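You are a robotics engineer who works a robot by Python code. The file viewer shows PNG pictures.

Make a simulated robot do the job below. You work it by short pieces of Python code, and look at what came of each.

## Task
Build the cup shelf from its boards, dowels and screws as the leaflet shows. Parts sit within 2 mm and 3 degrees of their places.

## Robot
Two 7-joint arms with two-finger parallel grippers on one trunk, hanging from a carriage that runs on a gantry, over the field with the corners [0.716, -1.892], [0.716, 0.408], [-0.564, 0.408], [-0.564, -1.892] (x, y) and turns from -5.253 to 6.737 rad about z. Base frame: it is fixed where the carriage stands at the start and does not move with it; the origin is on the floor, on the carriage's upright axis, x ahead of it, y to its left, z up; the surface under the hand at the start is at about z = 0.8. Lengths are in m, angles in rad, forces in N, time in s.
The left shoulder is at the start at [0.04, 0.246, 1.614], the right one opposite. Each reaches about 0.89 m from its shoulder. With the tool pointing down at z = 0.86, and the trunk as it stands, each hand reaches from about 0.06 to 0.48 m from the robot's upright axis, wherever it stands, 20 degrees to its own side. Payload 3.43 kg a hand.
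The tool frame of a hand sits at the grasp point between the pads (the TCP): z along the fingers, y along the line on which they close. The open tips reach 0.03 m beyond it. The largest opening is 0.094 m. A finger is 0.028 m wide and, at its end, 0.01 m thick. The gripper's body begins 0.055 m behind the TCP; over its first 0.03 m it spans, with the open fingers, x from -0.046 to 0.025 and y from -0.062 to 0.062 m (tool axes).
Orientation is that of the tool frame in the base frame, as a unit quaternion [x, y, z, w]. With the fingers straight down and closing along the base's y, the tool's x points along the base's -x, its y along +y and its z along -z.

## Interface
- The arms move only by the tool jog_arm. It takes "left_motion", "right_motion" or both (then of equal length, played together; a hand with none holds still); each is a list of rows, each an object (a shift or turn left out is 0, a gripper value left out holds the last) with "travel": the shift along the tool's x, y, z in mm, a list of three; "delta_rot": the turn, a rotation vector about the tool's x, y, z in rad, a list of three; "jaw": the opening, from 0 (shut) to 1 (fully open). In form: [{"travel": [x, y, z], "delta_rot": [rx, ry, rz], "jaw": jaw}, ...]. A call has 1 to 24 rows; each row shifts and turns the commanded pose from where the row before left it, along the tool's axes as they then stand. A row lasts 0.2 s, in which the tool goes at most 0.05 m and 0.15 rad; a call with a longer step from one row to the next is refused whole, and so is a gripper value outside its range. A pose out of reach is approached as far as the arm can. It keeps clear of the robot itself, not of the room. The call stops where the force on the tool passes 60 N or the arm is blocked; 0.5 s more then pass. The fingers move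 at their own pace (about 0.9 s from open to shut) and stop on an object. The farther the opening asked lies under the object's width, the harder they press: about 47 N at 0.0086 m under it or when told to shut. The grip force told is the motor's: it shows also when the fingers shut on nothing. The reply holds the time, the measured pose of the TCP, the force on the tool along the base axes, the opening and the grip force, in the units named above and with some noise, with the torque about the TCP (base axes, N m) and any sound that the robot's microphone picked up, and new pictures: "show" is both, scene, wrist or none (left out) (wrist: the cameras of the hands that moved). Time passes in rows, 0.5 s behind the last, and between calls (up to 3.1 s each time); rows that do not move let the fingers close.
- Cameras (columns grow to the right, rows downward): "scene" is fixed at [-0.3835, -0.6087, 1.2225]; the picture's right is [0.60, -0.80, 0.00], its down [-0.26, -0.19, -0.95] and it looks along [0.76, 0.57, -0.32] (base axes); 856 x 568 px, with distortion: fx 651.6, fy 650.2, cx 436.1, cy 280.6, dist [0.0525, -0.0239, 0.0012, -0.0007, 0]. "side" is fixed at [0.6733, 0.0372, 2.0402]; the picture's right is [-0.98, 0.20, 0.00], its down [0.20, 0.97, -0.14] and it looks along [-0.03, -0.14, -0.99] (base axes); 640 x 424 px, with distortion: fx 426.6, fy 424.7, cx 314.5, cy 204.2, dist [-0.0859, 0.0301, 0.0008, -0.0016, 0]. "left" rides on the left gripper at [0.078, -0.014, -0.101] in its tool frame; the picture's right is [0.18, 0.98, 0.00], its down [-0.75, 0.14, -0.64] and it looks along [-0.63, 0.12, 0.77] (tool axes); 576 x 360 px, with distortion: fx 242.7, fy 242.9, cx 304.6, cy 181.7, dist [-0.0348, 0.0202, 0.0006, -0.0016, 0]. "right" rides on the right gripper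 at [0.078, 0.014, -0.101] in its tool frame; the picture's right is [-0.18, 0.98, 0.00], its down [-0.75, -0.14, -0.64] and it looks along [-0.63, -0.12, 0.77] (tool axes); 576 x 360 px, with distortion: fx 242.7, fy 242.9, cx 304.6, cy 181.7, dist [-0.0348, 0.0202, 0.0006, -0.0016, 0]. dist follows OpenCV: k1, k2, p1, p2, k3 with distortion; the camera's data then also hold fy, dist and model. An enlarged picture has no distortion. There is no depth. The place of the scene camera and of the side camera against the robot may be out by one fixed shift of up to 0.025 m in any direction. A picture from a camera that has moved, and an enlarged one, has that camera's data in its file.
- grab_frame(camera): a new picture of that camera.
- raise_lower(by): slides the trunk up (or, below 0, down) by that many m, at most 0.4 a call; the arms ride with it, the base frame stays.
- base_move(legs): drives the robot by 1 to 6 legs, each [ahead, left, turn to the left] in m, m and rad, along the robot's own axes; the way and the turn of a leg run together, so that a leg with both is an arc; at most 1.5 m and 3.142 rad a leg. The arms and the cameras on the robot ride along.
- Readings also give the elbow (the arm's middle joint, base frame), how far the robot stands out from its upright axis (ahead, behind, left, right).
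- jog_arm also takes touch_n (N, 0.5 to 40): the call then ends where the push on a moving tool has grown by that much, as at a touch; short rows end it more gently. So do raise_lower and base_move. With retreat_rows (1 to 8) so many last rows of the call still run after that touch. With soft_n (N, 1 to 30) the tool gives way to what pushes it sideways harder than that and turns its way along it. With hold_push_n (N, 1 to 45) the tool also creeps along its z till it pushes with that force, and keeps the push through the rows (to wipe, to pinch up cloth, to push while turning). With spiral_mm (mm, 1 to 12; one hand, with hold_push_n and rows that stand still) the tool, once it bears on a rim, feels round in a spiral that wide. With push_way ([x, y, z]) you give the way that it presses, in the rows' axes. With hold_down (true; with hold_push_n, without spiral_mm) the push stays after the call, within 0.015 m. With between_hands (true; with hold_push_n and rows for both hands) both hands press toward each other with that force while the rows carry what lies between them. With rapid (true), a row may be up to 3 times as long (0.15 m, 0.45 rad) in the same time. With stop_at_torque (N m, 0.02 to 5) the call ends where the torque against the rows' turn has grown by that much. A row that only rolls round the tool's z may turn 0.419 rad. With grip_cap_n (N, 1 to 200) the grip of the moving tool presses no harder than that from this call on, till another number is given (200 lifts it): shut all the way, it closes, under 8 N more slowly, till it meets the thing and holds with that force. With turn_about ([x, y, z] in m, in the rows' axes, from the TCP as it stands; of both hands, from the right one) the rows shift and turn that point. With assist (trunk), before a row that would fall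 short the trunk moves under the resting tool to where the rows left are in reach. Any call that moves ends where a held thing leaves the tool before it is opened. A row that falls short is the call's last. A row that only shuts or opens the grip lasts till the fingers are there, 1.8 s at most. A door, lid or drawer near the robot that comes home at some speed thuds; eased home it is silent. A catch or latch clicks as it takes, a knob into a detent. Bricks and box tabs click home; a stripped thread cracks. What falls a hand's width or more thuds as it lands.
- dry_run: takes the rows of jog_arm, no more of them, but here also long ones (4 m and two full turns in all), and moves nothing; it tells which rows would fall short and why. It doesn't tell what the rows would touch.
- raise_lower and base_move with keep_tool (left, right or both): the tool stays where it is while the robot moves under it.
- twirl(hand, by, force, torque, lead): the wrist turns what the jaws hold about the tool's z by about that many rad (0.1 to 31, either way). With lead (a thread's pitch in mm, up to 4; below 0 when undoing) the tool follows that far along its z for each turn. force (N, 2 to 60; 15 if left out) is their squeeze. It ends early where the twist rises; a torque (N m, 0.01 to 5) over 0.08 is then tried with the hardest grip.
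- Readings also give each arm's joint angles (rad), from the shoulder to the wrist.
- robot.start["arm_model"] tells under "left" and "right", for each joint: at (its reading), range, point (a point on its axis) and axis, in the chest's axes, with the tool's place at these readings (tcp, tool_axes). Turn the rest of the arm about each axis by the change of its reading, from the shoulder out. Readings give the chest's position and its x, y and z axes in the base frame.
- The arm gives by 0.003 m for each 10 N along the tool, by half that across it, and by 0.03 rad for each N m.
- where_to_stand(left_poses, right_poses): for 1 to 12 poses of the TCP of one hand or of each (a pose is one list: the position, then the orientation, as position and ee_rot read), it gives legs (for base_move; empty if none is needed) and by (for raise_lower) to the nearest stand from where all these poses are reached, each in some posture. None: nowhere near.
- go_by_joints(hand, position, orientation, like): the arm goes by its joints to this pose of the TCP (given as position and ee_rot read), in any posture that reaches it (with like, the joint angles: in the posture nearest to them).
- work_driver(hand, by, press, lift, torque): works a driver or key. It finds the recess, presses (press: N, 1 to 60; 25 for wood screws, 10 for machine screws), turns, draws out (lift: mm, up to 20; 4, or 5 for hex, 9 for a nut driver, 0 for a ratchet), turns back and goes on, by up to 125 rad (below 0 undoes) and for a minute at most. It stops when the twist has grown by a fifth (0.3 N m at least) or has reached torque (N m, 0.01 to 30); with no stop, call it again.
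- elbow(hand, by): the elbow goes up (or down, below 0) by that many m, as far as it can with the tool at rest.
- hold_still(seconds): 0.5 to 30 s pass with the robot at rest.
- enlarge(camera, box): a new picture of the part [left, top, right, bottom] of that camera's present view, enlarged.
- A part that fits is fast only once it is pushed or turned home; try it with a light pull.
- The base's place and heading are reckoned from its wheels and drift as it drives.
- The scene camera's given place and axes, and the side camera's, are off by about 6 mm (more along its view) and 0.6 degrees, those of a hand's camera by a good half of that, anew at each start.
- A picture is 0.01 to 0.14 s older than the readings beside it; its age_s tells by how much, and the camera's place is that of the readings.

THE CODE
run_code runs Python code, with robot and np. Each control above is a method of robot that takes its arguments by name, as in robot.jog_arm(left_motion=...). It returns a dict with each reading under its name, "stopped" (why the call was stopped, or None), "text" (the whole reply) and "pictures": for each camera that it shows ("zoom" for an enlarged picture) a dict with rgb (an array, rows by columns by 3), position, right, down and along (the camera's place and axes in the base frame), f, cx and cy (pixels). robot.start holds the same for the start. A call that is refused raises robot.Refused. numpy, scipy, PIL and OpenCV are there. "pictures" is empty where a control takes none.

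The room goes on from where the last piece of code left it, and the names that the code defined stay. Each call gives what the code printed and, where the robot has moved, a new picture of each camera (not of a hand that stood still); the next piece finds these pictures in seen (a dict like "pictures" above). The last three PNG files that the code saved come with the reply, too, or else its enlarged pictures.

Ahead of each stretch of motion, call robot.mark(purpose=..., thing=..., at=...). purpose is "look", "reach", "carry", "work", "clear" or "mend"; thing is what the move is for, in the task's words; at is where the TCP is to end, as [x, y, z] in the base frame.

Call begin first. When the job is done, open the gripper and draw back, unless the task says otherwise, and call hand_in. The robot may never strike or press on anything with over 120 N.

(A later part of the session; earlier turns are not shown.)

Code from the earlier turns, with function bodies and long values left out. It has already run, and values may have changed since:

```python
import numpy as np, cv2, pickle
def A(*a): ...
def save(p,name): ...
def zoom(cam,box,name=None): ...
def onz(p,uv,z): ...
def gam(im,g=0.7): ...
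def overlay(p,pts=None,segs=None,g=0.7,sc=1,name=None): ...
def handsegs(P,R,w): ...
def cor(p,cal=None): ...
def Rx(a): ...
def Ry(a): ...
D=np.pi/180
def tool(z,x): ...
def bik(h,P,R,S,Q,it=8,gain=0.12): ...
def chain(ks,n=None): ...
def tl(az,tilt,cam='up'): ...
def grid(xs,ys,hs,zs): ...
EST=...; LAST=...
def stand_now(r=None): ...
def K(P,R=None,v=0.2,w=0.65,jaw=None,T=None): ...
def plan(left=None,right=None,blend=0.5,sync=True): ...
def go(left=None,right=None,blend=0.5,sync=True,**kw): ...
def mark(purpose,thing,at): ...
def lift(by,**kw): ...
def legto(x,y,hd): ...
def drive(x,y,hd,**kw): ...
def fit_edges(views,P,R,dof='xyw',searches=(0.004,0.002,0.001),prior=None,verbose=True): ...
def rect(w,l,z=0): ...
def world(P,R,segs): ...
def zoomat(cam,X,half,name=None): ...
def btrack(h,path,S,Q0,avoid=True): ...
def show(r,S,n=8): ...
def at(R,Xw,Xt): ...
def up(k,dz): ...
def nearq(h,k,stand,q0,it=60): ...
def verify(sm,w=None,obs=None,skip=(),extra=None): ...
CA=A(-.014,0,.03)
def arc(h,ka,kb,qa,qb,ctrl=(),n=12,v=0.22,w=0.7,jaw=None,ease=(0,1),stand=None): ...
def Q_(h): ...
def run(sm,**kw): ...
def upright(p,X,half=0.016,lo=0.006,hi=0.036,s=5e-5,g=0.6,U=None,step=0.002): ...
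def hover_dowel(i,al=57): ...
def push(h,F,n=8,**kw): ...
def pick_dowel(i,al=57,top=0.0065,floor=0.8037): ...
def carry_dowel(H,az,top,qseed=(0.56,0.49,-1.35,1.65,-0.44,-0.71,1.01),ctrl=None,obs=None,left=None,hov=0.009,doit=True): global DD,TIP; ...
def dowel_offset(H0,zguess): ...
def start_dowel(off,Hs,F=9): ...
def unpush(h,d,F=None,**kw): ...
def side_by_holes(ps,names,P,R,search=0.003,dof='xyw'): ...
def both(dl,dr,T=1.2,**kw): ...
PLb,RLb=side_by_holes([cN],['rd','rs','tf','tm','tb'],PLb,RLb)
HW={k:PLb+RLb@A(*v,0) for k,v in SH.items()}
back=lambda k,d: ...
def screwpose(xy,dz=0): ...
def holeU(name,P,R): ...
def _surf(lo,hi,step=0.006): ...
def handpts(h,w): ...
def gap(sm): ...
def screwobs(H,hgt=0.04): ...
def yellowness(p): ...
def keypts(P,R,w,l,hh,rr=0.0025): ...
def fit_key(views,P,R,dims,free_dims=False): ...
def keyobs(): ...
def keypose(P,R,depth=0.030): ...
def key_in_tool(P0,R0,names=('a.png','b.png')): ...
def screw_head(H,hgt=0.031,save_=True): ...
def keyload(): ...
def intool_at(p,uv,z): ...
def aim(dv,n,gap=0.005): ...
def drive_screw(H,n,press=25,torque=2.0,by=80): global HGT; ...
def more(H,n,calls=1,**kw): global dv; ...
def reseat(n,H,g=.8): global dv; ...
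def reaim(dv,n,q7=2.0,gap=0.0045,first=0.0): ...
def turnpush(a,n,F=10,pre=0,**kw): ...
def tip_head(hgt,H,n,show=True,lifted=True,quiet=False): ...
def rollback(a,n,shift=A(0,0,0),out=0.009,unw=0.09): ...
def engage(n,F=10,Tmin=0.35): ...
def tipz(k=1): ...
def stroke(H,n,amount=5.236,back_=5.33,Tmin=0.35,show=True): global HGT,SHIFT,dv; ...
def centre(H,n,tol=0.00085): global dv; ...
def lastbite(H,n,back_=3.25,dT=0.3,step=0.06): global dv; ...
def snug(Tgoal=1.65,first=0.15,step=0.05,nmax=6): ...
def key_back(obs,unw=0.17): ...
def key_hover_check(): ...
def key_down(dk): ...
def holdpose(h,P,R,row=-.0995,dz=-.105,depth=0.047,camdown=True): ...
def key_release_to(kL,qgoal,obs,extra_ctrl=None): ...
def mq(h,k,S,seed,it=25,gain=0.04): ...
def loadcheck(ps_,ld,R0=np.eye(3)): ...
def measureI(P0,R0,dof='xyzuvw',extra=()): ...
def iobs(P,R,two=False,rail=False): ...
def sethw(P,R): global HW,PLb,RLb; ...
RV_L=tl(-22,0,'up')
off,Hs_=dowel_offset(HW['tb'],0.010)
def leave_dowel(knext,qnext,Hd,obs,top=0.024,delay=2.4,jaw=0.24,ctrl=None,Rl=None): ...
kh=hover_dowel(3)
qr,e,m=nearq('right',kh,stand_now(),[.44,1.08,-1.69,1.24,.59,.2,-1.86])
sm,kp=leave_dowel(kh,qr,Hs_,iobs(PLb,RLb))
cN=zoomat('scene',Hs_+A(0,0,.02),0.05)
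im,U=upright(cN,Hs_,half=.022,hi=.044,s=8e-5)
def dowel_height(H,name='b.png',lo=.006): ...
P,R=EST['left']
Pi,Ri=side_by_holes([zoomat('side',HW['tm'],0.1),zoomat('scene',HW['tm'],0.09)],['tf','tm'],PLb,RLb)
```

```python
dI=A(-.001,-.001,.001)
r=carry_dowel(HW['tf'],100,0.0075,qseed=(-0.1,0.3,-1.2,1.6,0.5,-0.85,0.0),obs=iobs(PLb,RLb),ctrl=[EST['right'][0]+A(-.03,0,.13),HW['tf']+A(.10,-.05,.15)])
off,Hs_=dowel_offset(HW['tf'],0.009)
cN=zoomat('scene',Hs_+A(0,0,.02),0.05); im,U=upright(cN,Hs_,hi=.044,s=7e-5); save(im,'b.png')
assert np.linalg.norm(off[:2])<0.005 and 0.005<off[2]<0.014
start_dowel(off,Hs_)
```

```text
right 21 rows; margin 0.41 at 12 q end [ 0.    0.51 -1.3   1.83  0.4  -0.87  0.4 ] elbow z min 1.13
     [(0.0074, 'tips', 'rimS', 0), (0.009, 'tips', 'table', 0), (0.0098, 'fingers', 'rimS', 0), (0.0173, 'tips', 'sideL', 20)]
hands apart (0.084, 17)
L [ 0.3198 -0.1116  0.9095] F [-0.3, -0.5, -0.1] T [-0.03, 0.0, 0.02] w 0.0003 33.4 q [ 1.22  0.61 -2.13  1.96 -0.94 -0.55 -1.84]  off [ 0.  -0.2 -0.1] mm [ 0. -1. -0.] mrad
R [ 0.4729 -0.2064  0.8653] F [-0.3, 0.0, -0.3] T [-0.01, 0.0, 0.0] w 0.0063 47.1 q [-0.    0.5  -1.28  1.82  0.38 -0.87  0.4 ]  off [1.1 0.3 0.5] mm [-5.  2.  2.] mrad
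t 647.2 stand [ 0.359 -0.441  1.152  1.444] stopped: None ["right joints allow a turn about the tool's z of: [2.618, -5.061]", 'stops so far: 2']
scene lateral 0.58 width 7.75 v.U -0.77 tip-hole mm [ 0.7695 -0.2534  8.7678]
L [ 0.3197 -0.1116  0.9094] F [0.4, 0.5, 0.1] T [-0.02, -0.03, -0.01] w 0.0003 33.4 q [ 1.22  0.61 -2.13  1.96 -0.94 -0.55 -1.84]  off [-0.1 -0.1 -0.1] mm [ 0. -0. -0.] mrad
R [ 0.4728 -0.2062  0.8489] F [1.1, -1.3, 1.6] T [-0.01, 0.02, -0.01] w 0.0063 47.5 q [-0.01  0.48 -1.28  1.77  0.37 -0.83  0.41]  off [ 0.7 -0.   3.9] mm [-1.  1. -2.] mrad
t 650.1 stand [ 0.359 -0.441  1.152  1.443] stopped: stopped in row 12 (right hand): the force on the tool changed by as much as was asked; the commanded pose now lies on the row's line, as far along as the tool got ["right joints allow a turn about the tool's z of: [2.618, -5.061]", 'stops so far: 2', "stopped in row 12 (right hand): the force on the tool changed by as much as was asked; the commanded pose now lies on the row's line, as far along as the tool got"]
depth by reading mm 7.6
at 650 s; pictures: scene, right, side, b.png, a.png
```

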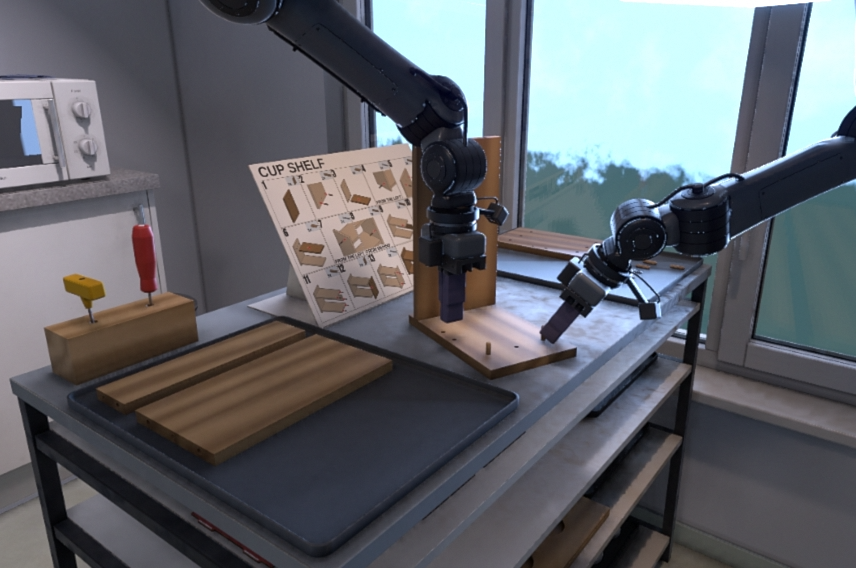

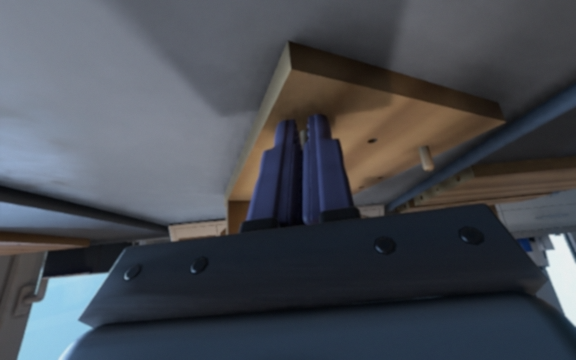

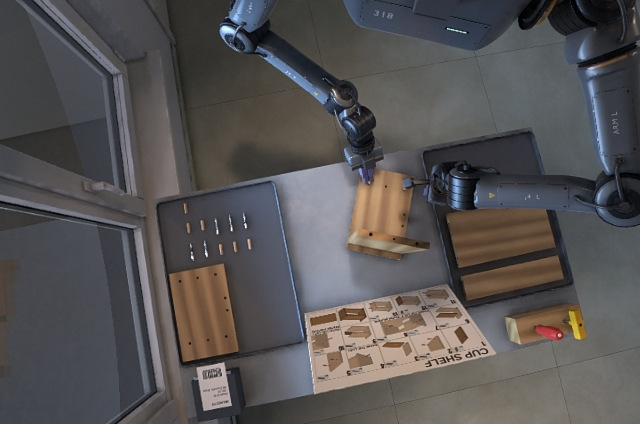

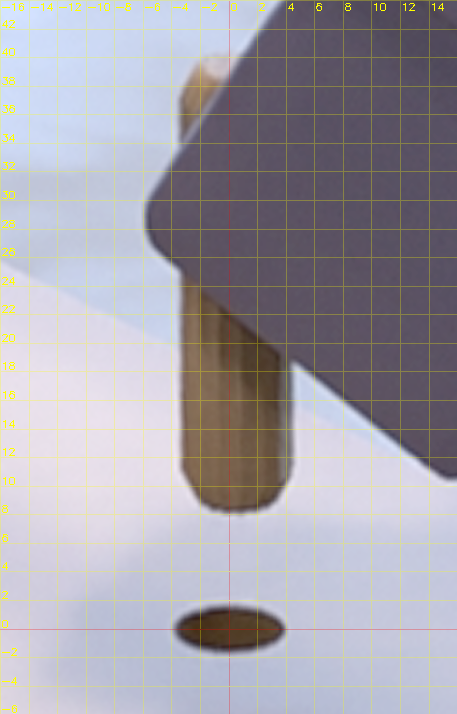

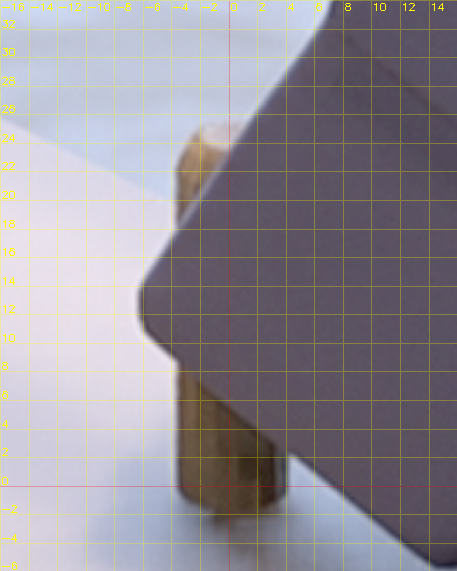

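```python
sz=zoomat('side',A(.114,.06,.82),0.2); cz=zoomat('scene',A(.114,.06,.82),0.2)
P2,R2=fit_edges([(sz,rect(.2985,.16)),(cz,rect(.2985,.16))],A(.114,.034,.8197),np.eye(3),dof='xyw',searches=(0.005,0.002,0.001))
overlay(cor(sz),segs=world(P2,R2,rect(.2985,.16)),name='a.png')
TILT=12*D
RL1=tool(A(np.sin(TILT),0,-np.cos(TILT)),A(0,1,0)); PADL=A(0,-.047,.03)
xw,xe,yc=P2[0]-.14925,P2[0]+.14925,P2[1]
kLs=at(RL1,A(xw,yc,.8085),PADL); kRs={c:(A(xe+.0105,yc,.8365),tl(90,0,c)) for c in ('up','under')}
sh=lambda k,dx,dz=0:(k[0]+A(dx,0,dz),k[1])
Rg=tool(A(np.cos(3.1*D),0,-np.sin(3.1*D)),A(0,1,0)); kg=(A(xw-.127+.041,yc,.8257),Rg)
S=grid([-.04,.02,.08],[-.40,-.34,-.28],[80,88,96],[1.36,1.40,1.44])
def qchain(h,ks,S,seed,gain=0.03):
    Q0=bik(h,*ks[0],S,np.tile(np.array(seed,float),(len(S),1)),it=25,gain=gain)[0]; M,Q,E=btrack(h,chain(ks),S,Q0); return M.min(0),Q0,Q[-1],E
rl=qchain('left',[up(kLs,.06),kLs,sh(kLs,-.127,.016),sh(kLs,-.16,.06),back(kg,.09),kg,up(kg,.1)],S,[.5,.5,-1.3,1.3,-.5,-.2,-.3])
rr={c:qchain('right',[up(k,.06),k,sh(k,-.127),sh(k,-.12,.06)],S,[.5,.4,-1.3,1.3,-.5,-.3,-1.0 if c=='up' else 2.0]) for c,k in kRs.items()}
o=show([rl[0],rr['up'][0],rr['under'][0]],S,8)
i=o[0]; print(rl[1][i],rl[2][i],rr['up'][1][i],rr['under'][1][i],rl[3][:,i].min(0),rr['up'][3][:,i].max(0),rr['up'][3][:,i].min(0))
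```

```text
fit [0.1128 0.0333 0.8197] rpy [ 0.    0.   -0.12] n 216 inl 0.76 med px 0.44
(-0.04,-0.28,  96,1.44) [0.2  0.21 0.2 ]
(-0.04,-0.28,  88,1.44) [0.31 0.15 0.14]
(-0.04,-0.34,  80,1.44) [0.3  0.15 0.14]
(0.02,-0.34,  80,1.44) [0.11 0.12 0.11]
(-0.04,-0.28,  80,1.44) [0.33 0.12 0.11]
(0.08,-0.34,  80,1.36) [0.23 0.1  0.1 ]
(0.08,-0.40,  80,1.36) [0.24 0.1  0.1 ]
(-0.04,-0.40,  80,1.40) [0.27 0.11 0.1 ]
[ 0.7858  0.1524 -1.5171  1.5107 -1.17   -0.6682 -0.5642] [ 0.3996  0.6291 -1.214   1.2889 -0.639   0.853  -1.4627] [ 0.4381  1.1623 -1.1966  1.9192 -0.99   -0.5815 -0.9737] [ 0.4072  1.1578 -1.1573  1.918  -1.0006 -0.5877  2.1603] [-0.5238 -0.1616  1.15  ] [ 0.4901 -0.0639  1.2988] [ 0.4032 -0.1047  1.2077]
at 650 s; pictures: a.png
```

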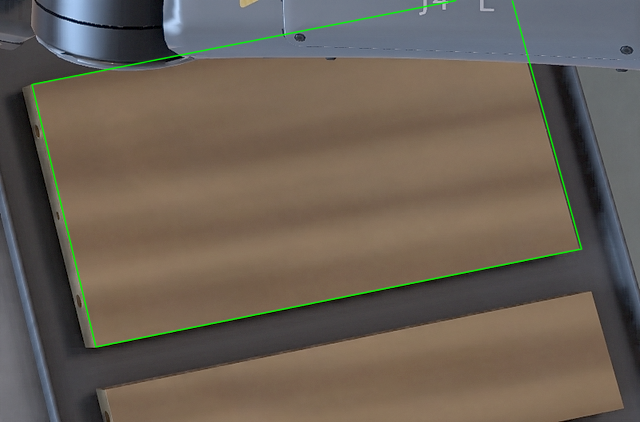

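```python
S=grid([-.04,.02,.08],[-.46,-.40,-.34],[72,80,88],[1.36,1.40,1.44])
for pitch in (15,25):
    Rp=Rx(pitch*D)
    RL1=Ry(-TILT)@tl(90,pitch,'up'); PADL=A(-.014,-.047,.03)
    kLs=at(RL1,A(xw,yc,.8070),PADL); kRs=at(tl(90,pitch,'up'),A(xe+.0105,yc,.8062),CA)
    rl=qchain('left',[up(kLs,.06),kLs,sh(kLs,-.127,.016),sh(kLs,-.16,.06),back(kg,.09),kg,up(kg,.1)],S,[.5,.5,-1.3,1.3,-.5,-.2,-.3])
    rr=qchain('right',[up(kRs,.06),kRs,sh(kRs,-.127),sh(kRs,-.12,.06)],S,[.5,.4,-1.3,1.3,-.5,-.3,-1.0])
    print(pitch); o=show([rl[0],rr[0]],S,6)
    i=o[0]; print(rl[1][i],rl[2][i],rr[1][i],rr[2][i],rl[3][:,i].min(0),rr[3][:,i].max(0),rr[3][:,i].min(0))
```

```text
15
(-0.04,-0.34,  72,1.44) [0.36 0.45]
(-0.04,-0.40,  72,1.40) [0.41 0.31]
(-0.04,-0.34,  80,1.44) [0.31 0.46]
(-0.04,-0.40,  80,1.40) [0.36 0.3 ]
(0.02,-0.40,  72,1.40) [0.34 0.28]
(-0.04,-0.34,  88,1.40) [0.36 0.27]
[ 0.6316  0.5744 -1.3672  1.7987 -0.8795 -0.986  -0.5589] [ 0.3745  0.9487 -1.5801  1.4089  0.4507  0.8913 -0.8114] [ 0.7392  0.6897 -1.312   1.5888 -0.9168 -0.6896 -1.3718] [ 0.6686  0.4473 -1.2753  1.577  -1.0185 -0.9082 -1.2306] [-0.5236 -0.1113  1.1561] [ 0.4496 -0.2185  1.2381] [ 0.367  -0.2519  1.1859]
25
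(-0.04,-0.34,  88,1.40) [0.47 0.51]
(-0.04,-0.46,  72,1.36) [0.44 0.47]
(-0.04,-0.40,  72,1.40) [0.42 0.62]
(-0.04,-0.40,  88,1.36) [0.41 0.4 ]
(-0.04,-0.34,  80,1.40) [0.39 0.6 ]
(0.02,-0.34,  88,1.40) [0.39 0.49]
[ 0.6924  0.3588 -1.4469  1.7832 -0.8146 -1.1524 -0.7485] [ 0.6731  0.8124 -1.6912  1.441   0.1279  0.8771 -0.8807] [ 0.4704  1.1534 -1.2264  2.0082 -0.5136 -0.7987 -1.3593] [ 0.3907  0.8308 -1.1039  2.0011 -0.7037 -1.0956 -1.2748] [-0.5465 -0.1426  1.1362] [ 0.508  -0.1999  1.2584] [ 0.4303 -0.2351  1.167 ]
at 650 s; pictures: none, as the robot has not moved
```

```python
SA=(-.02,-.40,70*D,1.41)
RL1=Ry(-TILT)@tl(90,25,'up'); kLs=at(RL1,A(xw,yc,.8070),PADL); kRs=at(tl(90,25,'up'),A(xe+.0105,yc,.8062),CA)
kw=(A(.68,-.29,.94),tl(86,25,'up')); qr,e,m=nearq('right',kw,stand_now(),[.3,.7,-1.2,2.0,-.6,-.9,-1.3]); print(qr,m)
sm,kp=leave_dowel(kw,qr,Hs_,iobs(PLb,RLb),delay=2.2,jaw=0.0,ctrl=[EST['right'][0]+A(.06,-.04,.10)])
mark('work','dowel',kp[0]-A(0,0,.011)); r=run(sm)
cN=zoomat('scene',Hs_+A(0,0,.02),0.05); im,U=upright(cN,Hs_,half=.022,hi=.044,s=8e-5); save(im,'a.png')
save(gam(zoom('left',[245,70,373,150])['rgb']),'b.png')
```

```text
[-0.0233  1.1575 -1.0409  2.2285 -0.1325 -0.8839 -1.982 ] 0.2847473201764896
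left 25 rows; margin 0.32 at 22 q end [ 1.08  0.12 -2.04  1.6  -1.05 -0.5  -1.64] elbow z min 1.27
     [(0.03, 'tips', 'sideL', 21), (0.0455, 'tips', 'table', 21), (0.06, 'fingers', 'sideL', 21), (0.0608, 'tips', 'tray1', 0)]
right 25 rows; margin 0.23 at 20 q end [ 0.72  1.19 -1.88  2.23  0.   -0.88 -1.78] elbow z min 1.13
     [(0.0011, 'tips', 'sideL', 0), (0.0166, 'tips', 'table', 0), (0.0263, 'fingers', 'sideL', 0), (0.0418, 'fingers', 'table', 0)]
hands apart (0.047, 17)
L [ 0.4694 -0.1812  0.8744] F [-0.3, -0.5, -0.3] T [-0.01, 0.01, 0.01] w 0.0003 33.5 q [ 1.07  0.12 -2.03  1.6  -1.06 -0.51 -1.64]  off [ 0.6  1.1 -1.1] mm [ 2. -0.  2.] mrad
R [ 0.6797 -0.2892  0.9403] F [0.0, -0.1, -0.1] T [-0.01, -0.01, -0.02] w 0.0003 35.7 q [ 0.7   1.18 -1.87  2.23  0.01 -0.88 -1.79]  off [-0.7  1.6  0.6] mm [ 1. -1.  3.] mrad
t 656.7 stand [ 0.36  -0.441  1.152  1.446] stopped: None ["left joints allow a turn about the tool's z of: [1.745, -5.061]", "right joints allow a turn about the tool's z of: [4.887, -1.396]", 'stops so far: 2']
at 657 s; pictures: scene, right, left, side, a.png, b.png
```

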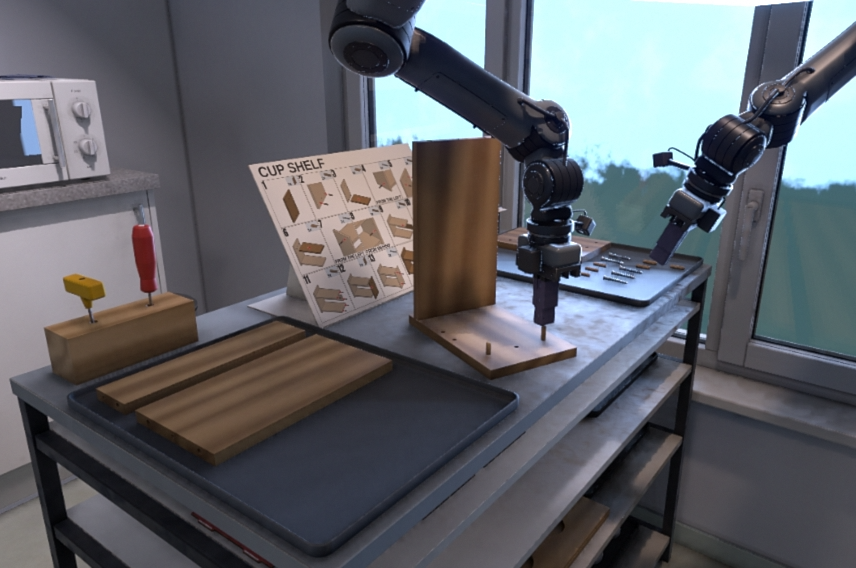

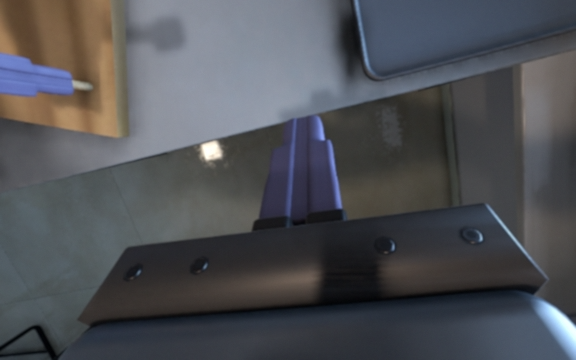

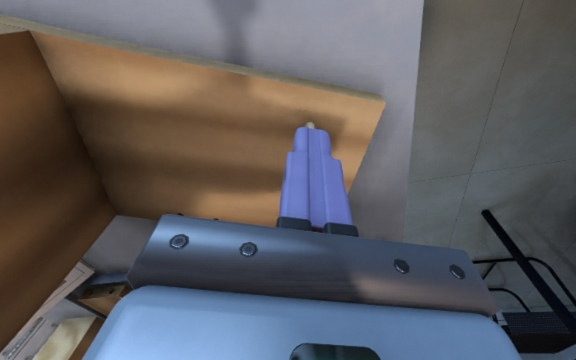

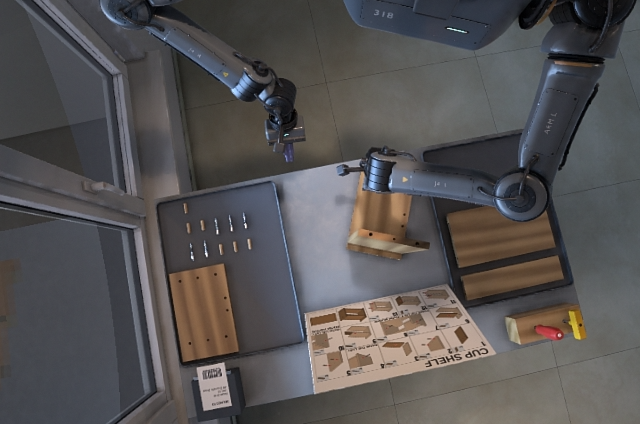

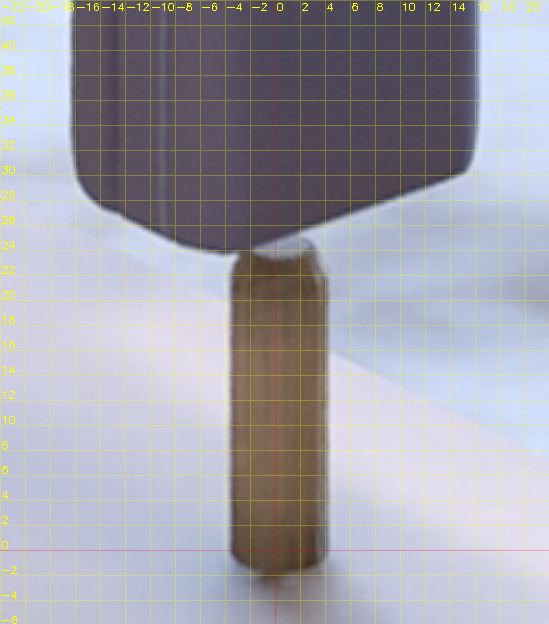

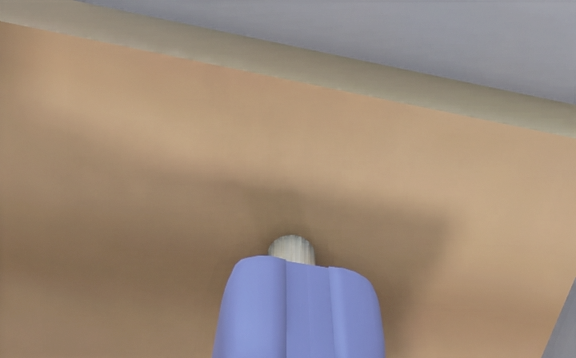

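```python
r=push('left',32,9)
P,R=EST['left']; mark('clear','dowel',P+A(0,0,.07))
unpush('left',A(-.01,0,.07))
Pi,Ri=side_by_holes([zoomat('side',HW['tm'],0.1),zoomat('scene',HW['tm'],0.09)],['rd','rs','tm'],PLb,RLb); sethw(Pi,Ri)
dowel_height(HW['tf'],'a.png')
print(legto(*SA[:2],70))
```

```text
L [ 0.4726 -0.1817  0.8645] F [-0.7, -1.1, 30.5] T [-0.06, 0.13, 0.0] w 0.0003 33.8 q [ 1.06  0.11 -2.04  1.56 -1.03 -0.5  -1.67] 
R [ 0.6791 -0.2879  0.9417] F [0.1, -0.4, -0.7] T [0.02, 0.0, -0.01] w 0.0003 35.3 q [ 0.7   1.18 -1.87  2.23  0.01 -0.88 -1.79] 
t 658.6 stand [ 0.359 -0.44   1.152  1.445] stopped: None ["left joints allow a turn about the tool's z of: [1.571, -6.283]", 'stops so far: 2']
L [ 0.4601 -0.181   0.9342] F [-0.1, 0.4, -0.4] T [-0.01, 0.0, 0.02] w 0.0003 33.7 q [ 1.16  0.17 -1.97  1.79 -1.2  -0.5  -1.49]  off [-2.5  0.7 -0.3] mm [2. 2. 2.] mrad
R [ 0.6791 -0.2888  0.9416] F [0.0, -0.8, -0.5] T [-0.02, 0.01, -0.03] w 0.0003 35.4 q [ 0.7   1.18 -1.87  2.23  0.01 -0.88 -1.78]  off [ 0.  -1.9 -0.3] mm [0. 0. 0.] mrad
t 660.4 stand [ 0.359 -0.441  1.152  1.445] stopped: None ["left joints allow a turn about the tool's z of: [1.745, -4.538]", 'stops so far: 2']
side by holes [ 0.4509 -0.0892  0.815 ] [  0.     0.   -22.85] 4 max px 3.07
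[-0.10405540536882375, 0.3665981495107824, 0.07011292926927037]
at 660 s; pictures: scene, left, side, a.png
```

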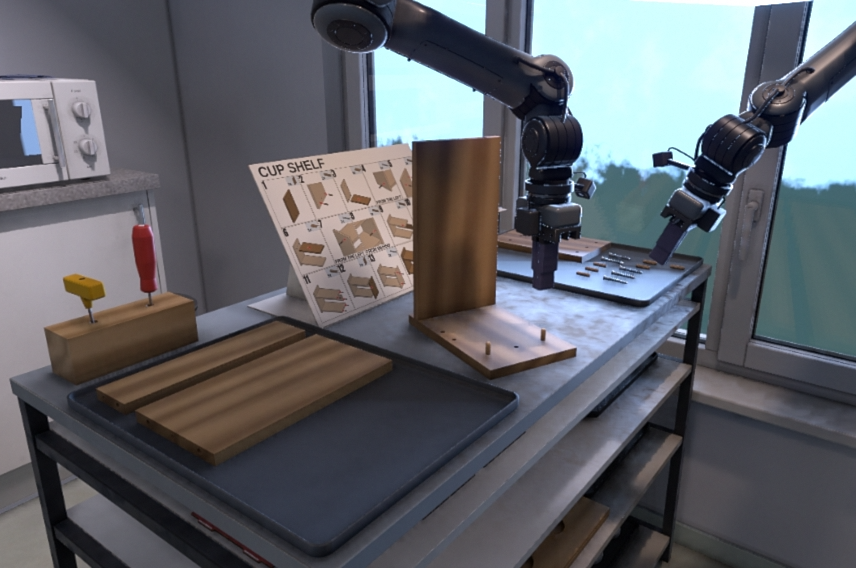

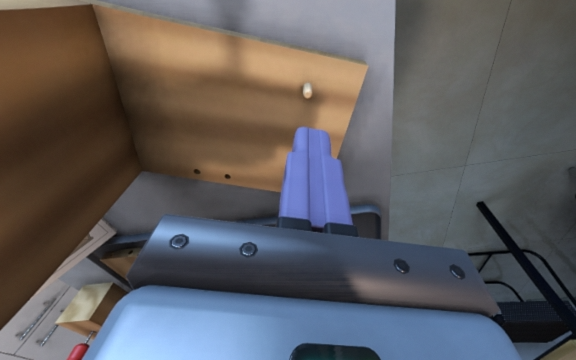

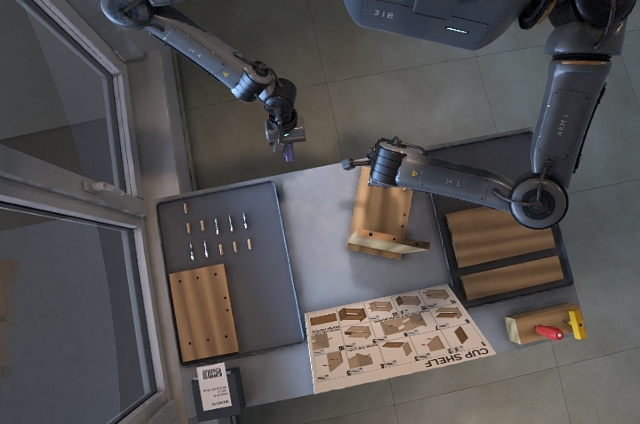

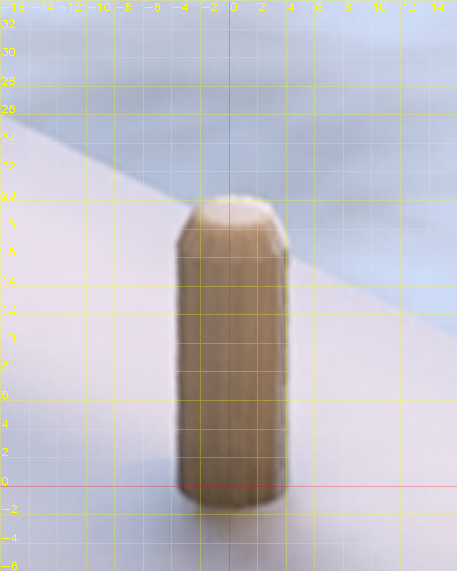

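```python
S=grid([-.06,-.02,.02],[-.40,-.36,-.32,-.28],[67,74,80],[1.445])
rl=qchain('left',[up(kLs,.06),kLs,sh(kLs,-.127,.016),sh(kLs,-.16,.06),back(kg,.09),kg,up(kg,.1)],S,[.7,.5,-1.5,1.7,-.8,-1.0,-.6])
rr=qchain('right',[up(kRs,.06),kRs,sh(kRs,-.127),sh(kRs,-.12,.06)],S,[.6,.9,-1.5,1.8,-.4,-.8,-1.4])
o=show([rl[0],rr[0]],S,8)
for i in o[:3]: print(rl[1][i],rl[2][i],rr[1][i],rr[2][i],rl[3][:,i].min(0),rr[3][:,i].max(0),rr[3][:,i].min(0))
```

```text
(-0.06,-0.32,  80,1.45) [0.19 0.66]
(-0.02,-0.32,  80,1.45) [0.13 0.66]
(-0.06,-0.36,  74,1.45) [0.12 0.72]
(-0.02,-0.28,  80,1.45) [0.12 0.57]
(-0.06,-0.36,  80,1.45) [0.11 0.76]
(-0.06,-0.32,  74,1.45) [0.1  0.72]
(-0.06,-0.28,  80,1.45) [0.09 0.56]
(0.02,-0.28,  80,1.45) [0.08 0.56]
[ 0.6718  0.4169 -1.5898  1.7567 -0.5174 -1.1745 -0.7998] [ 0.7433  0.7132 -2.1901  1.2928  0.8792  0.7463 -0.5085] [ 0.5111  1.0111 -1.3104  1.8356 -0.421  -0.73   -1.5599] [ 0.4489  0.7618 -1.2775  1.8573 -0.4452 -1.002  -1.5466] [-0.5237 -0.12    1.1438] [ 0.475  -0.2289  1.2697] [ 0.3985 -0.2644  1.1938]
[ 0.6739  0.5355 -1.6217  1.8432 -0.4348 -1.1501 -0.8575] [ 0.7036  0.7868 -2.139   1.2794  0.875   0.8369 -0.508 ] [ 0.507   0.9376 -1.3183  1.856  -0.432  -0.8222 -1.5368] [ 0.4305  0.6673 -1.2762  1.8393 -0.4305 -1.0818 -1.5646] [-0.5093 -0.1252  1.1469] [ 0.5009 -0.2175  1.2522] [ 0.4155 -0.2533  1.1805]
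[ 0.6615  0.507  -1.5019  1.7495 -0.5426 -1.1322 -0.777 ] [ 0.652   0.7923 -2.0241  1.2526  0.8557  0.7968 -0.4871] [ 0.6204  0.8101 -1.2775  1.652  -0.5716 -0.6962 -1.6018] [ 0.5528  0.5877 -1.2597  1.6764 -0.58   -0.9457 -1.57  ] [-0.5207 -0.1309  1.1434] [ 0.4467 -0.2673  1.2426] [ 0.3693 -0.3015  1.1845]
at 660 s; pictures: none, as the robot has not moved
```

```python
mark('reach','upper shelf',kLs[0])
r=drive(-.04,-.385,75); r=lift(-0.042)
sz=zoomat('side',A(.114,.06,.82),0.2); cz=zoomat('scene',A(.114,.06,.82),0.2)
P2,R2=fit_edges([(sz,rect(.2985,.16)),(cz,rect(.2985,.16))],P2,R2,dof='xyw',searches=(0.004,0.002,0.001))
xw,xe,yc=P2[0]-.14925,P2[0]+.14925,P2[1]
kLs=at(RL1,A(xw-.006,yc,.8075),PADL); kRs=at(tl(90,25,'up'),A(xe+.0135,yc,.8062),CA)
hL=up(kLs,.03); hR=up(kRs,.03)
ql,e,m=nearq('left',hL,stand_now(),[.7,.5,-1.5,1.7,-.8,-1.0,-.6]); qr,e,m2=nearq('right',hR,stand_now(),[.6,.9,-1.5,1.8,-.4,-.8,-1.4]); print(ql,m,qr,m2)
kl=arc('left',EST['left'],up(hL,.015),Q_('left'),ql,ctrl=[(EST['left'][0]+hL[0])/2+A(0,0,.04)],jaw=1.0,w=0.7)+[K(hL,v=0.06)]
kr=arc('right',EST['right'],up(hR,.015),Q_('right'),qr,ctrl=[A(.25,-.1,.93)],w=0.7)+[K(hR,v=0.06)]
sm=plan(left=kl,right=kr); verify(sm,w={'left':.094},obs=iobs(PLb,RLb)); print(gap(sm))
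```

```text
leg [-0.081  0.395  0.157]
L [ 0.0237 -0.1128  0.9338] F [0.2, 0.8, 0.4] T [0.01, 0.01, 0.0] w 0.0003 34.0 q [ 1.16  0.17 -1.97  1.79 -1.2  -0.5  -1.49] 
R [ 0.2554 -0.1863  0.9421] F [0.3, 0.3, 0.2] T [0.02, 0.0, 0.0] w 0.0003 35.3 q [ 0.7   1.18 -1.87  2.23  0.01 -0.88 -1.79] 
t 663.1 stand [-0.034 -0.386  1.31   1.445] stopped: None ['stops so far: 2']
L [ 0.0225 -0.1142  0.8934] F [0.7, 0.2, -1.0] T [0.0, 0.03, 0.03] w 0.0003 33.5 q [ 1.16  0.17 -1.97  1.78 -1.2  -0.5  -1.5 ]  off [-1.2 -1.4  1.6] mm [0. 0. 0.] mrad
R [ 0.2563 -0.1845  0.9001] F [0.3, -0.6, -0.4] T [0.0, -0.01, -0.02] w 0.0003 35.0 q [ 0.7   1.18 -1.86  2.22  0.01 -0.88 -1.79]  off [0.9 1.8 0. ] mm [0. 0. 0.] mrad
t 664.3 stand [-0.036 -0.386  1.31   1.406] stopped: None ['stops so far: 2']
fit [0.1128 0.0333 0.8197] rpy [ 0.    0.   -0.14] n 210 inl 0.72 med px 0.41
[ 0.517   0.574  -1.2837  1.7805 -0.4962 -1.1142 -1.0238] 0.7327910717649091 [ 0.5338  0.7256 -1.0933  1.6188 -0.6518 -0.7684 -1.6582] 0.8143136578293161
left 18 rows; margin 0.29 at 0 q end [ 0.82  0.56 -1.63  1.77 -0.63 -1.02 -0.61] elbow z min 1.2
     [(0.0164, 'tips', 'tray1', 17), (0.0196, 'tips', 'shelf2', 17), (0.0359, 'tips', 'table', 17), (0.042, 'fingers', 'tray1', 17)]
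right 18 rows; margin 0.3 at 0 q end [ 0.88  0.76 -1.58  1.63 -0.57 -0.65 -1.37] elbow z min 1.24
     [(0.0172, 'tips', 'tray1', 17), (0.0173, 'tips', 'shelf2', 17), (0.0367, 'tips', 'table', 17), (0.0444, 'fingers', 'shelf2', 17)]
(0.103, 0)
at 664 s; pictures: scene, right, left, side, 757_zoom.png, 759_zoom.png
```

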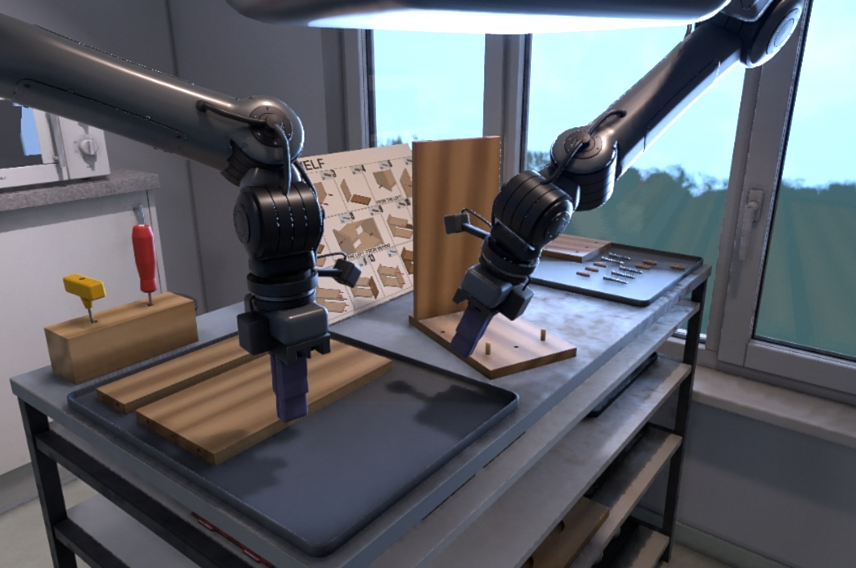

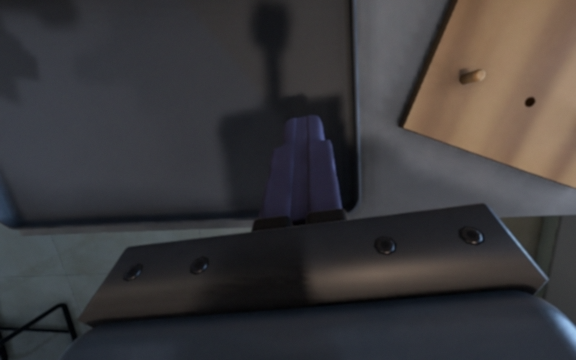

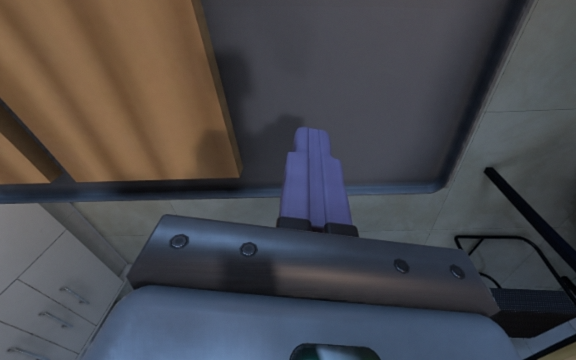

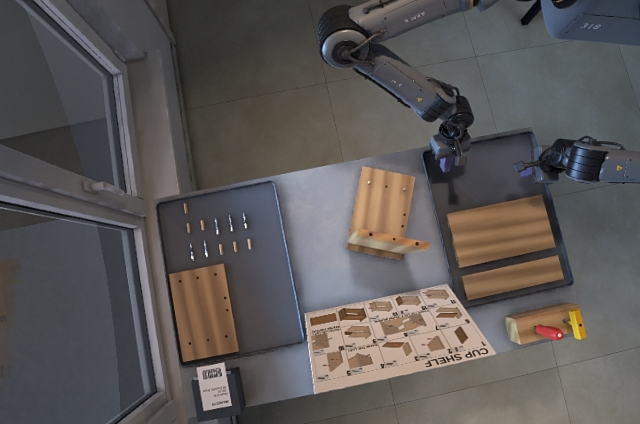

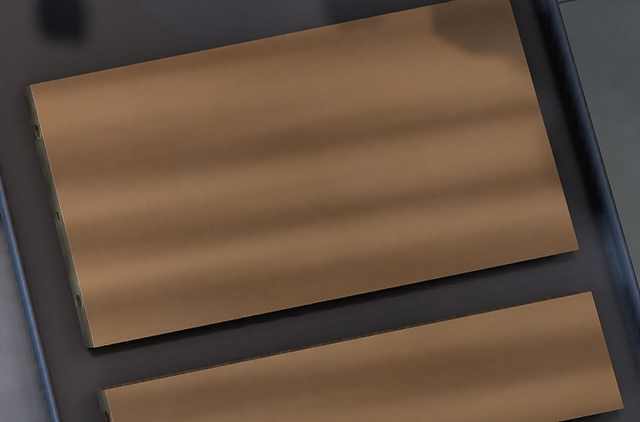

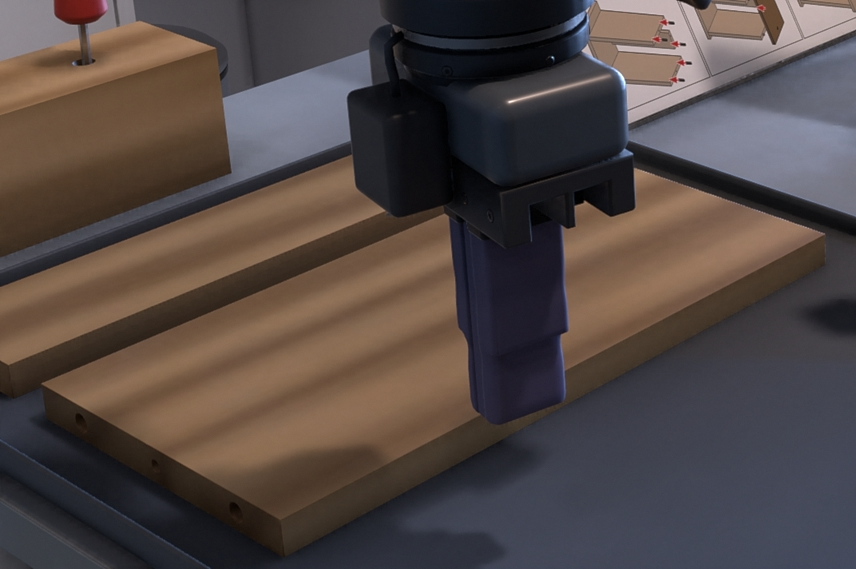

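```python
r=run(sm)
pl=zoom('left',[100,0,500,250]); pr=zoom('right',[100,0,500,250])
topE=rect(.2985,.16)
PL_,_=fit_edges([(pl,topE)],P2,R2,dof='xyz',searches=(0.006,0.003,0.0015)); PR_,_=fit_edges([(pr,topE)],P2,R2,dof='xyz',searches=(0.006,0.003,0.0015))
overlay(cor(pl),segs=world(PL_,R2,topE),name='a.png',sc=1.5); overlay(cor(pr),segs=world(PR_,R2,topE),name='b.png',sc=1.5)
cz=zoomat('scene',A(.0,.03,.83),0.09); overlay(cor(cz),segs=handsegs(*EST['left'],.094),name='c.png')
print((PL_-P2)*1e3,(PR_-P2)*1e3)
```

```text
L [-0.0049  0.034   0.8781] F [0.8, -0.4, -0.3] T [-0.03, 0.02, -0.01] w 0.0941 0.1 q [ 0.83  0.57 -1.62  1.78 -0.65 -1.01 -0.6 ]  off [-1.5  0.7 -1.6] mm [-6. -2. -4.] mrad
R [0.2752 0.0335 0.8685] F [0.5, 0.3, -0.5] T [0.02, 0.03, -0.02] w 0.0003 35.5 q [ 0.88  0.77 -1.57  1.64 -0.59 -0.65 -1.36]  off [-0.6  0.4 -1.7] mm [-3. -0.  1.] mrad
t 668.5 stand [-0.036 -0.385  1.31   1.402] stopped: None ["left joints allow a turn about the tool's z of: [3.316, -4.887]", "right joints allow a turn about the tool's z of: [5.934, -2.269]", 'stops so far: 2']
fit [0.1132 0.0328 0.8213] rpy [ 0.    0.   -0.14] n 57 inl 0.77 med px 0.55
fit [0.1147 0.0346 0.814 ] rpy [ 0.    0.   -0.14] n 36 inl 0.81 med px 0.3
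[ 0.4169 -0.4816  1.5529] [ 1.9564  1.3273 -5.7161]
at 669 s; pictures: scene, right, left, side, a.png, b.png, c.png
```

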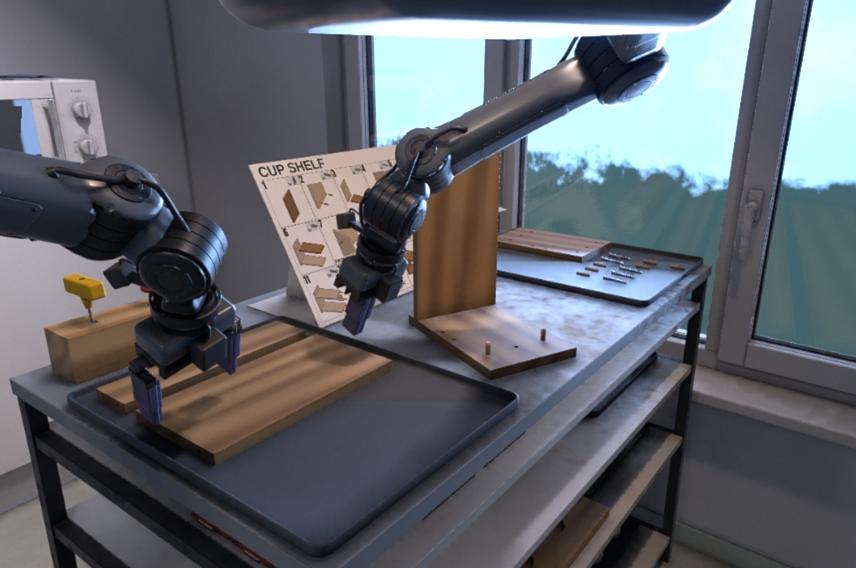

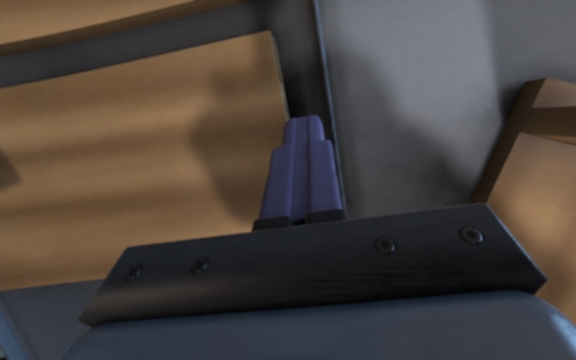

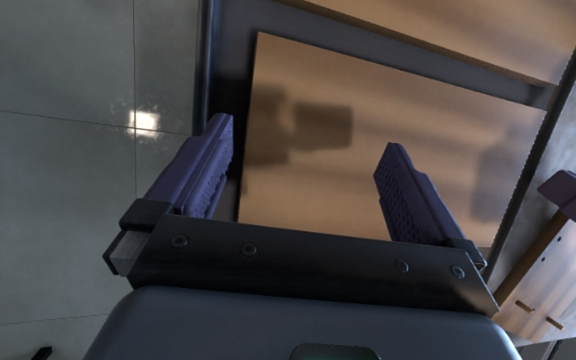

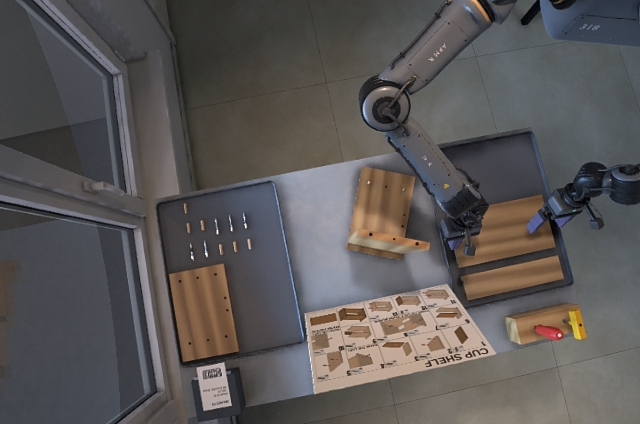

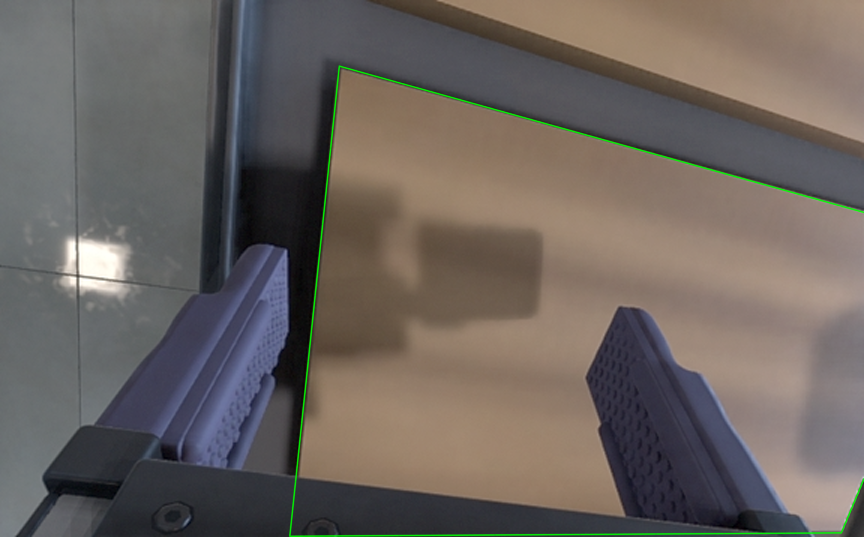

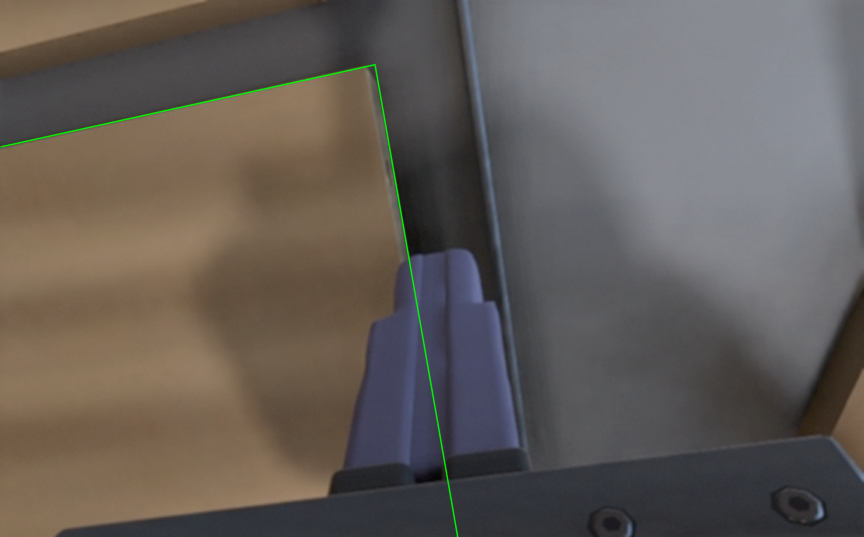

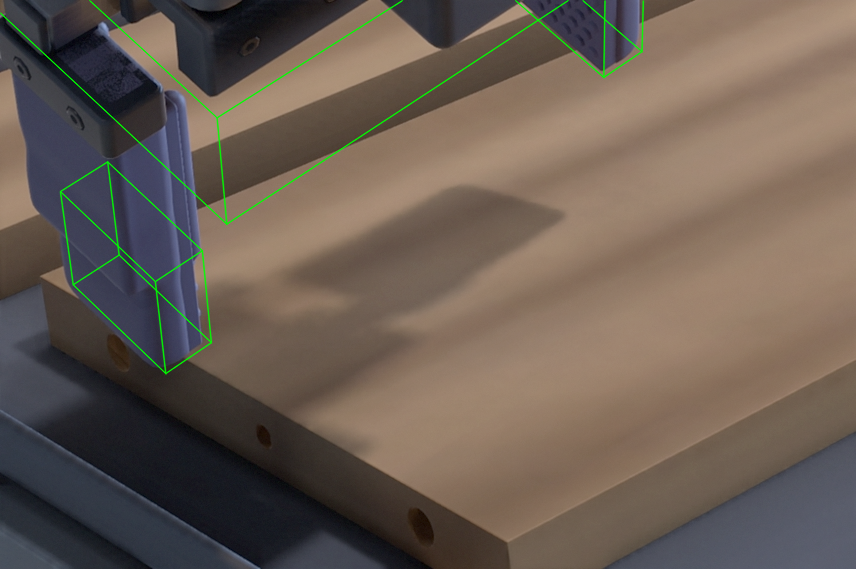

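```python
q=cor(pr); print(onz(q,[(244,45.3),(267.3,172)],.8197),onz(q,[(326.7,133),(341,250)],.8145),onz(q,[(250,44),(272,170)],.8037))
q=cor(pl); print(onz(q,[(157,100),(156,160)],.8145+.0015),onz(q,[(226,45),(203,250)],.8197+.0015))
print(EST['right'][0]+EST['right'][1]@CA,EST['left'][0]+EST['left'][1]@PADL,xw,xe)
```

```text
[[0.2624 0.1118 0.8197]
 [0.2626 0.0577 0.8197]] [[0.2928 0.0705 0.8145]
 [0.292  0.0135 0.8145]] [[0.2628 0.1171 0.8037]
 [0.2627 0.0584 0.8037]]
[[-0.0634  0.0844  0.816 ]
 [-0.0623  0.0577  0.816 ]] [[-0.0357  0.1126  0.8212]
 [-0.0366  0.0165  0.8212]]
[0.2752 0.0334 0.8353] [-0.0439  0.0339  0.8359] -0.03646772834893863 0.26203227165106135
at 669 s; pictures: none, as the robot has not moved
```

```python
r=both(A(.002,0,-.027),A(.001,0,-.0285),T=1.4,touch_n=5)
assert not r['stopped']
r=both(A(.0057+.0035,0,0),A(-.0037-.003,0,0),T=0.8)
cz=zoomat('scene',A(.0,.03,.83),0.09); save(gam(cz['rgb']),'a.png')
```

```text
L [-0.0009  0.0329  0.851 ] F [-0.9, -0.3, -1.1] T [-0.04, 0.0, -0.02] w 0.0941 0.0 q [ 0.83  0.54 -1.69  1.7  -0.52 -0.98 -0.67]  off [ 2.  -1.1 -0.1] mm [ 0. -3.  1.] mrad
R [0.2758 0.0328 0.8403] F [-0.3, -0.1, 0.1] T [-0.01, 0.02, 0.0] w 0.0003 34.9 q [ 0.85  0.73 -1.6   1.56 -0.51 -0.63 -1.42]  off [-0.9 -1.4  0.7] mm [-1. -0.  1.] mrad
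t 670.4 stand [-0.036 -0.385  1.31   1.402] stopped: None ["left joints allow a turn about the tool's z of: [3.142, -4.538]", "right joints allow a turn about the tool's z of: [5.585, -2.094]", 'stops so far: 2']
L [0.0047 0.033  0.8509] F [-5.9, -0.1, -0.4] T [-0.02, 0.25, 0.02] w 0.0941 0.0 q [ 0.82  0.51 -1.68  1.68 -0.55 -1.   -0.66]  off [-3.6  0.1 -0.1] mm [ 5. 14.  2.] mrad
R [0.2727 0.0324 0.8405] F [5.3, -1.0, 1.3] T [-0.05, -0.12, -0.02] w 0.0003 34.7 q [ 0.85  0.73 -1.6   1.56 -0.5  -0.65 -1.42]  off [ 3.6 -0.4  0.2] mm [ 5. -5. -5.] mrad
t 671.7 stand [-0.036 -0.385  1.31   1.402] stopped: None ["left joints allow a turn about the tool's z of: [3.316, -4.538]", "right joints allow a turn about the tool's z of: [5.411, -2.269]", 'stops so far: 2']
at 672 s; pictures: scene, right, left, side, a.png
```

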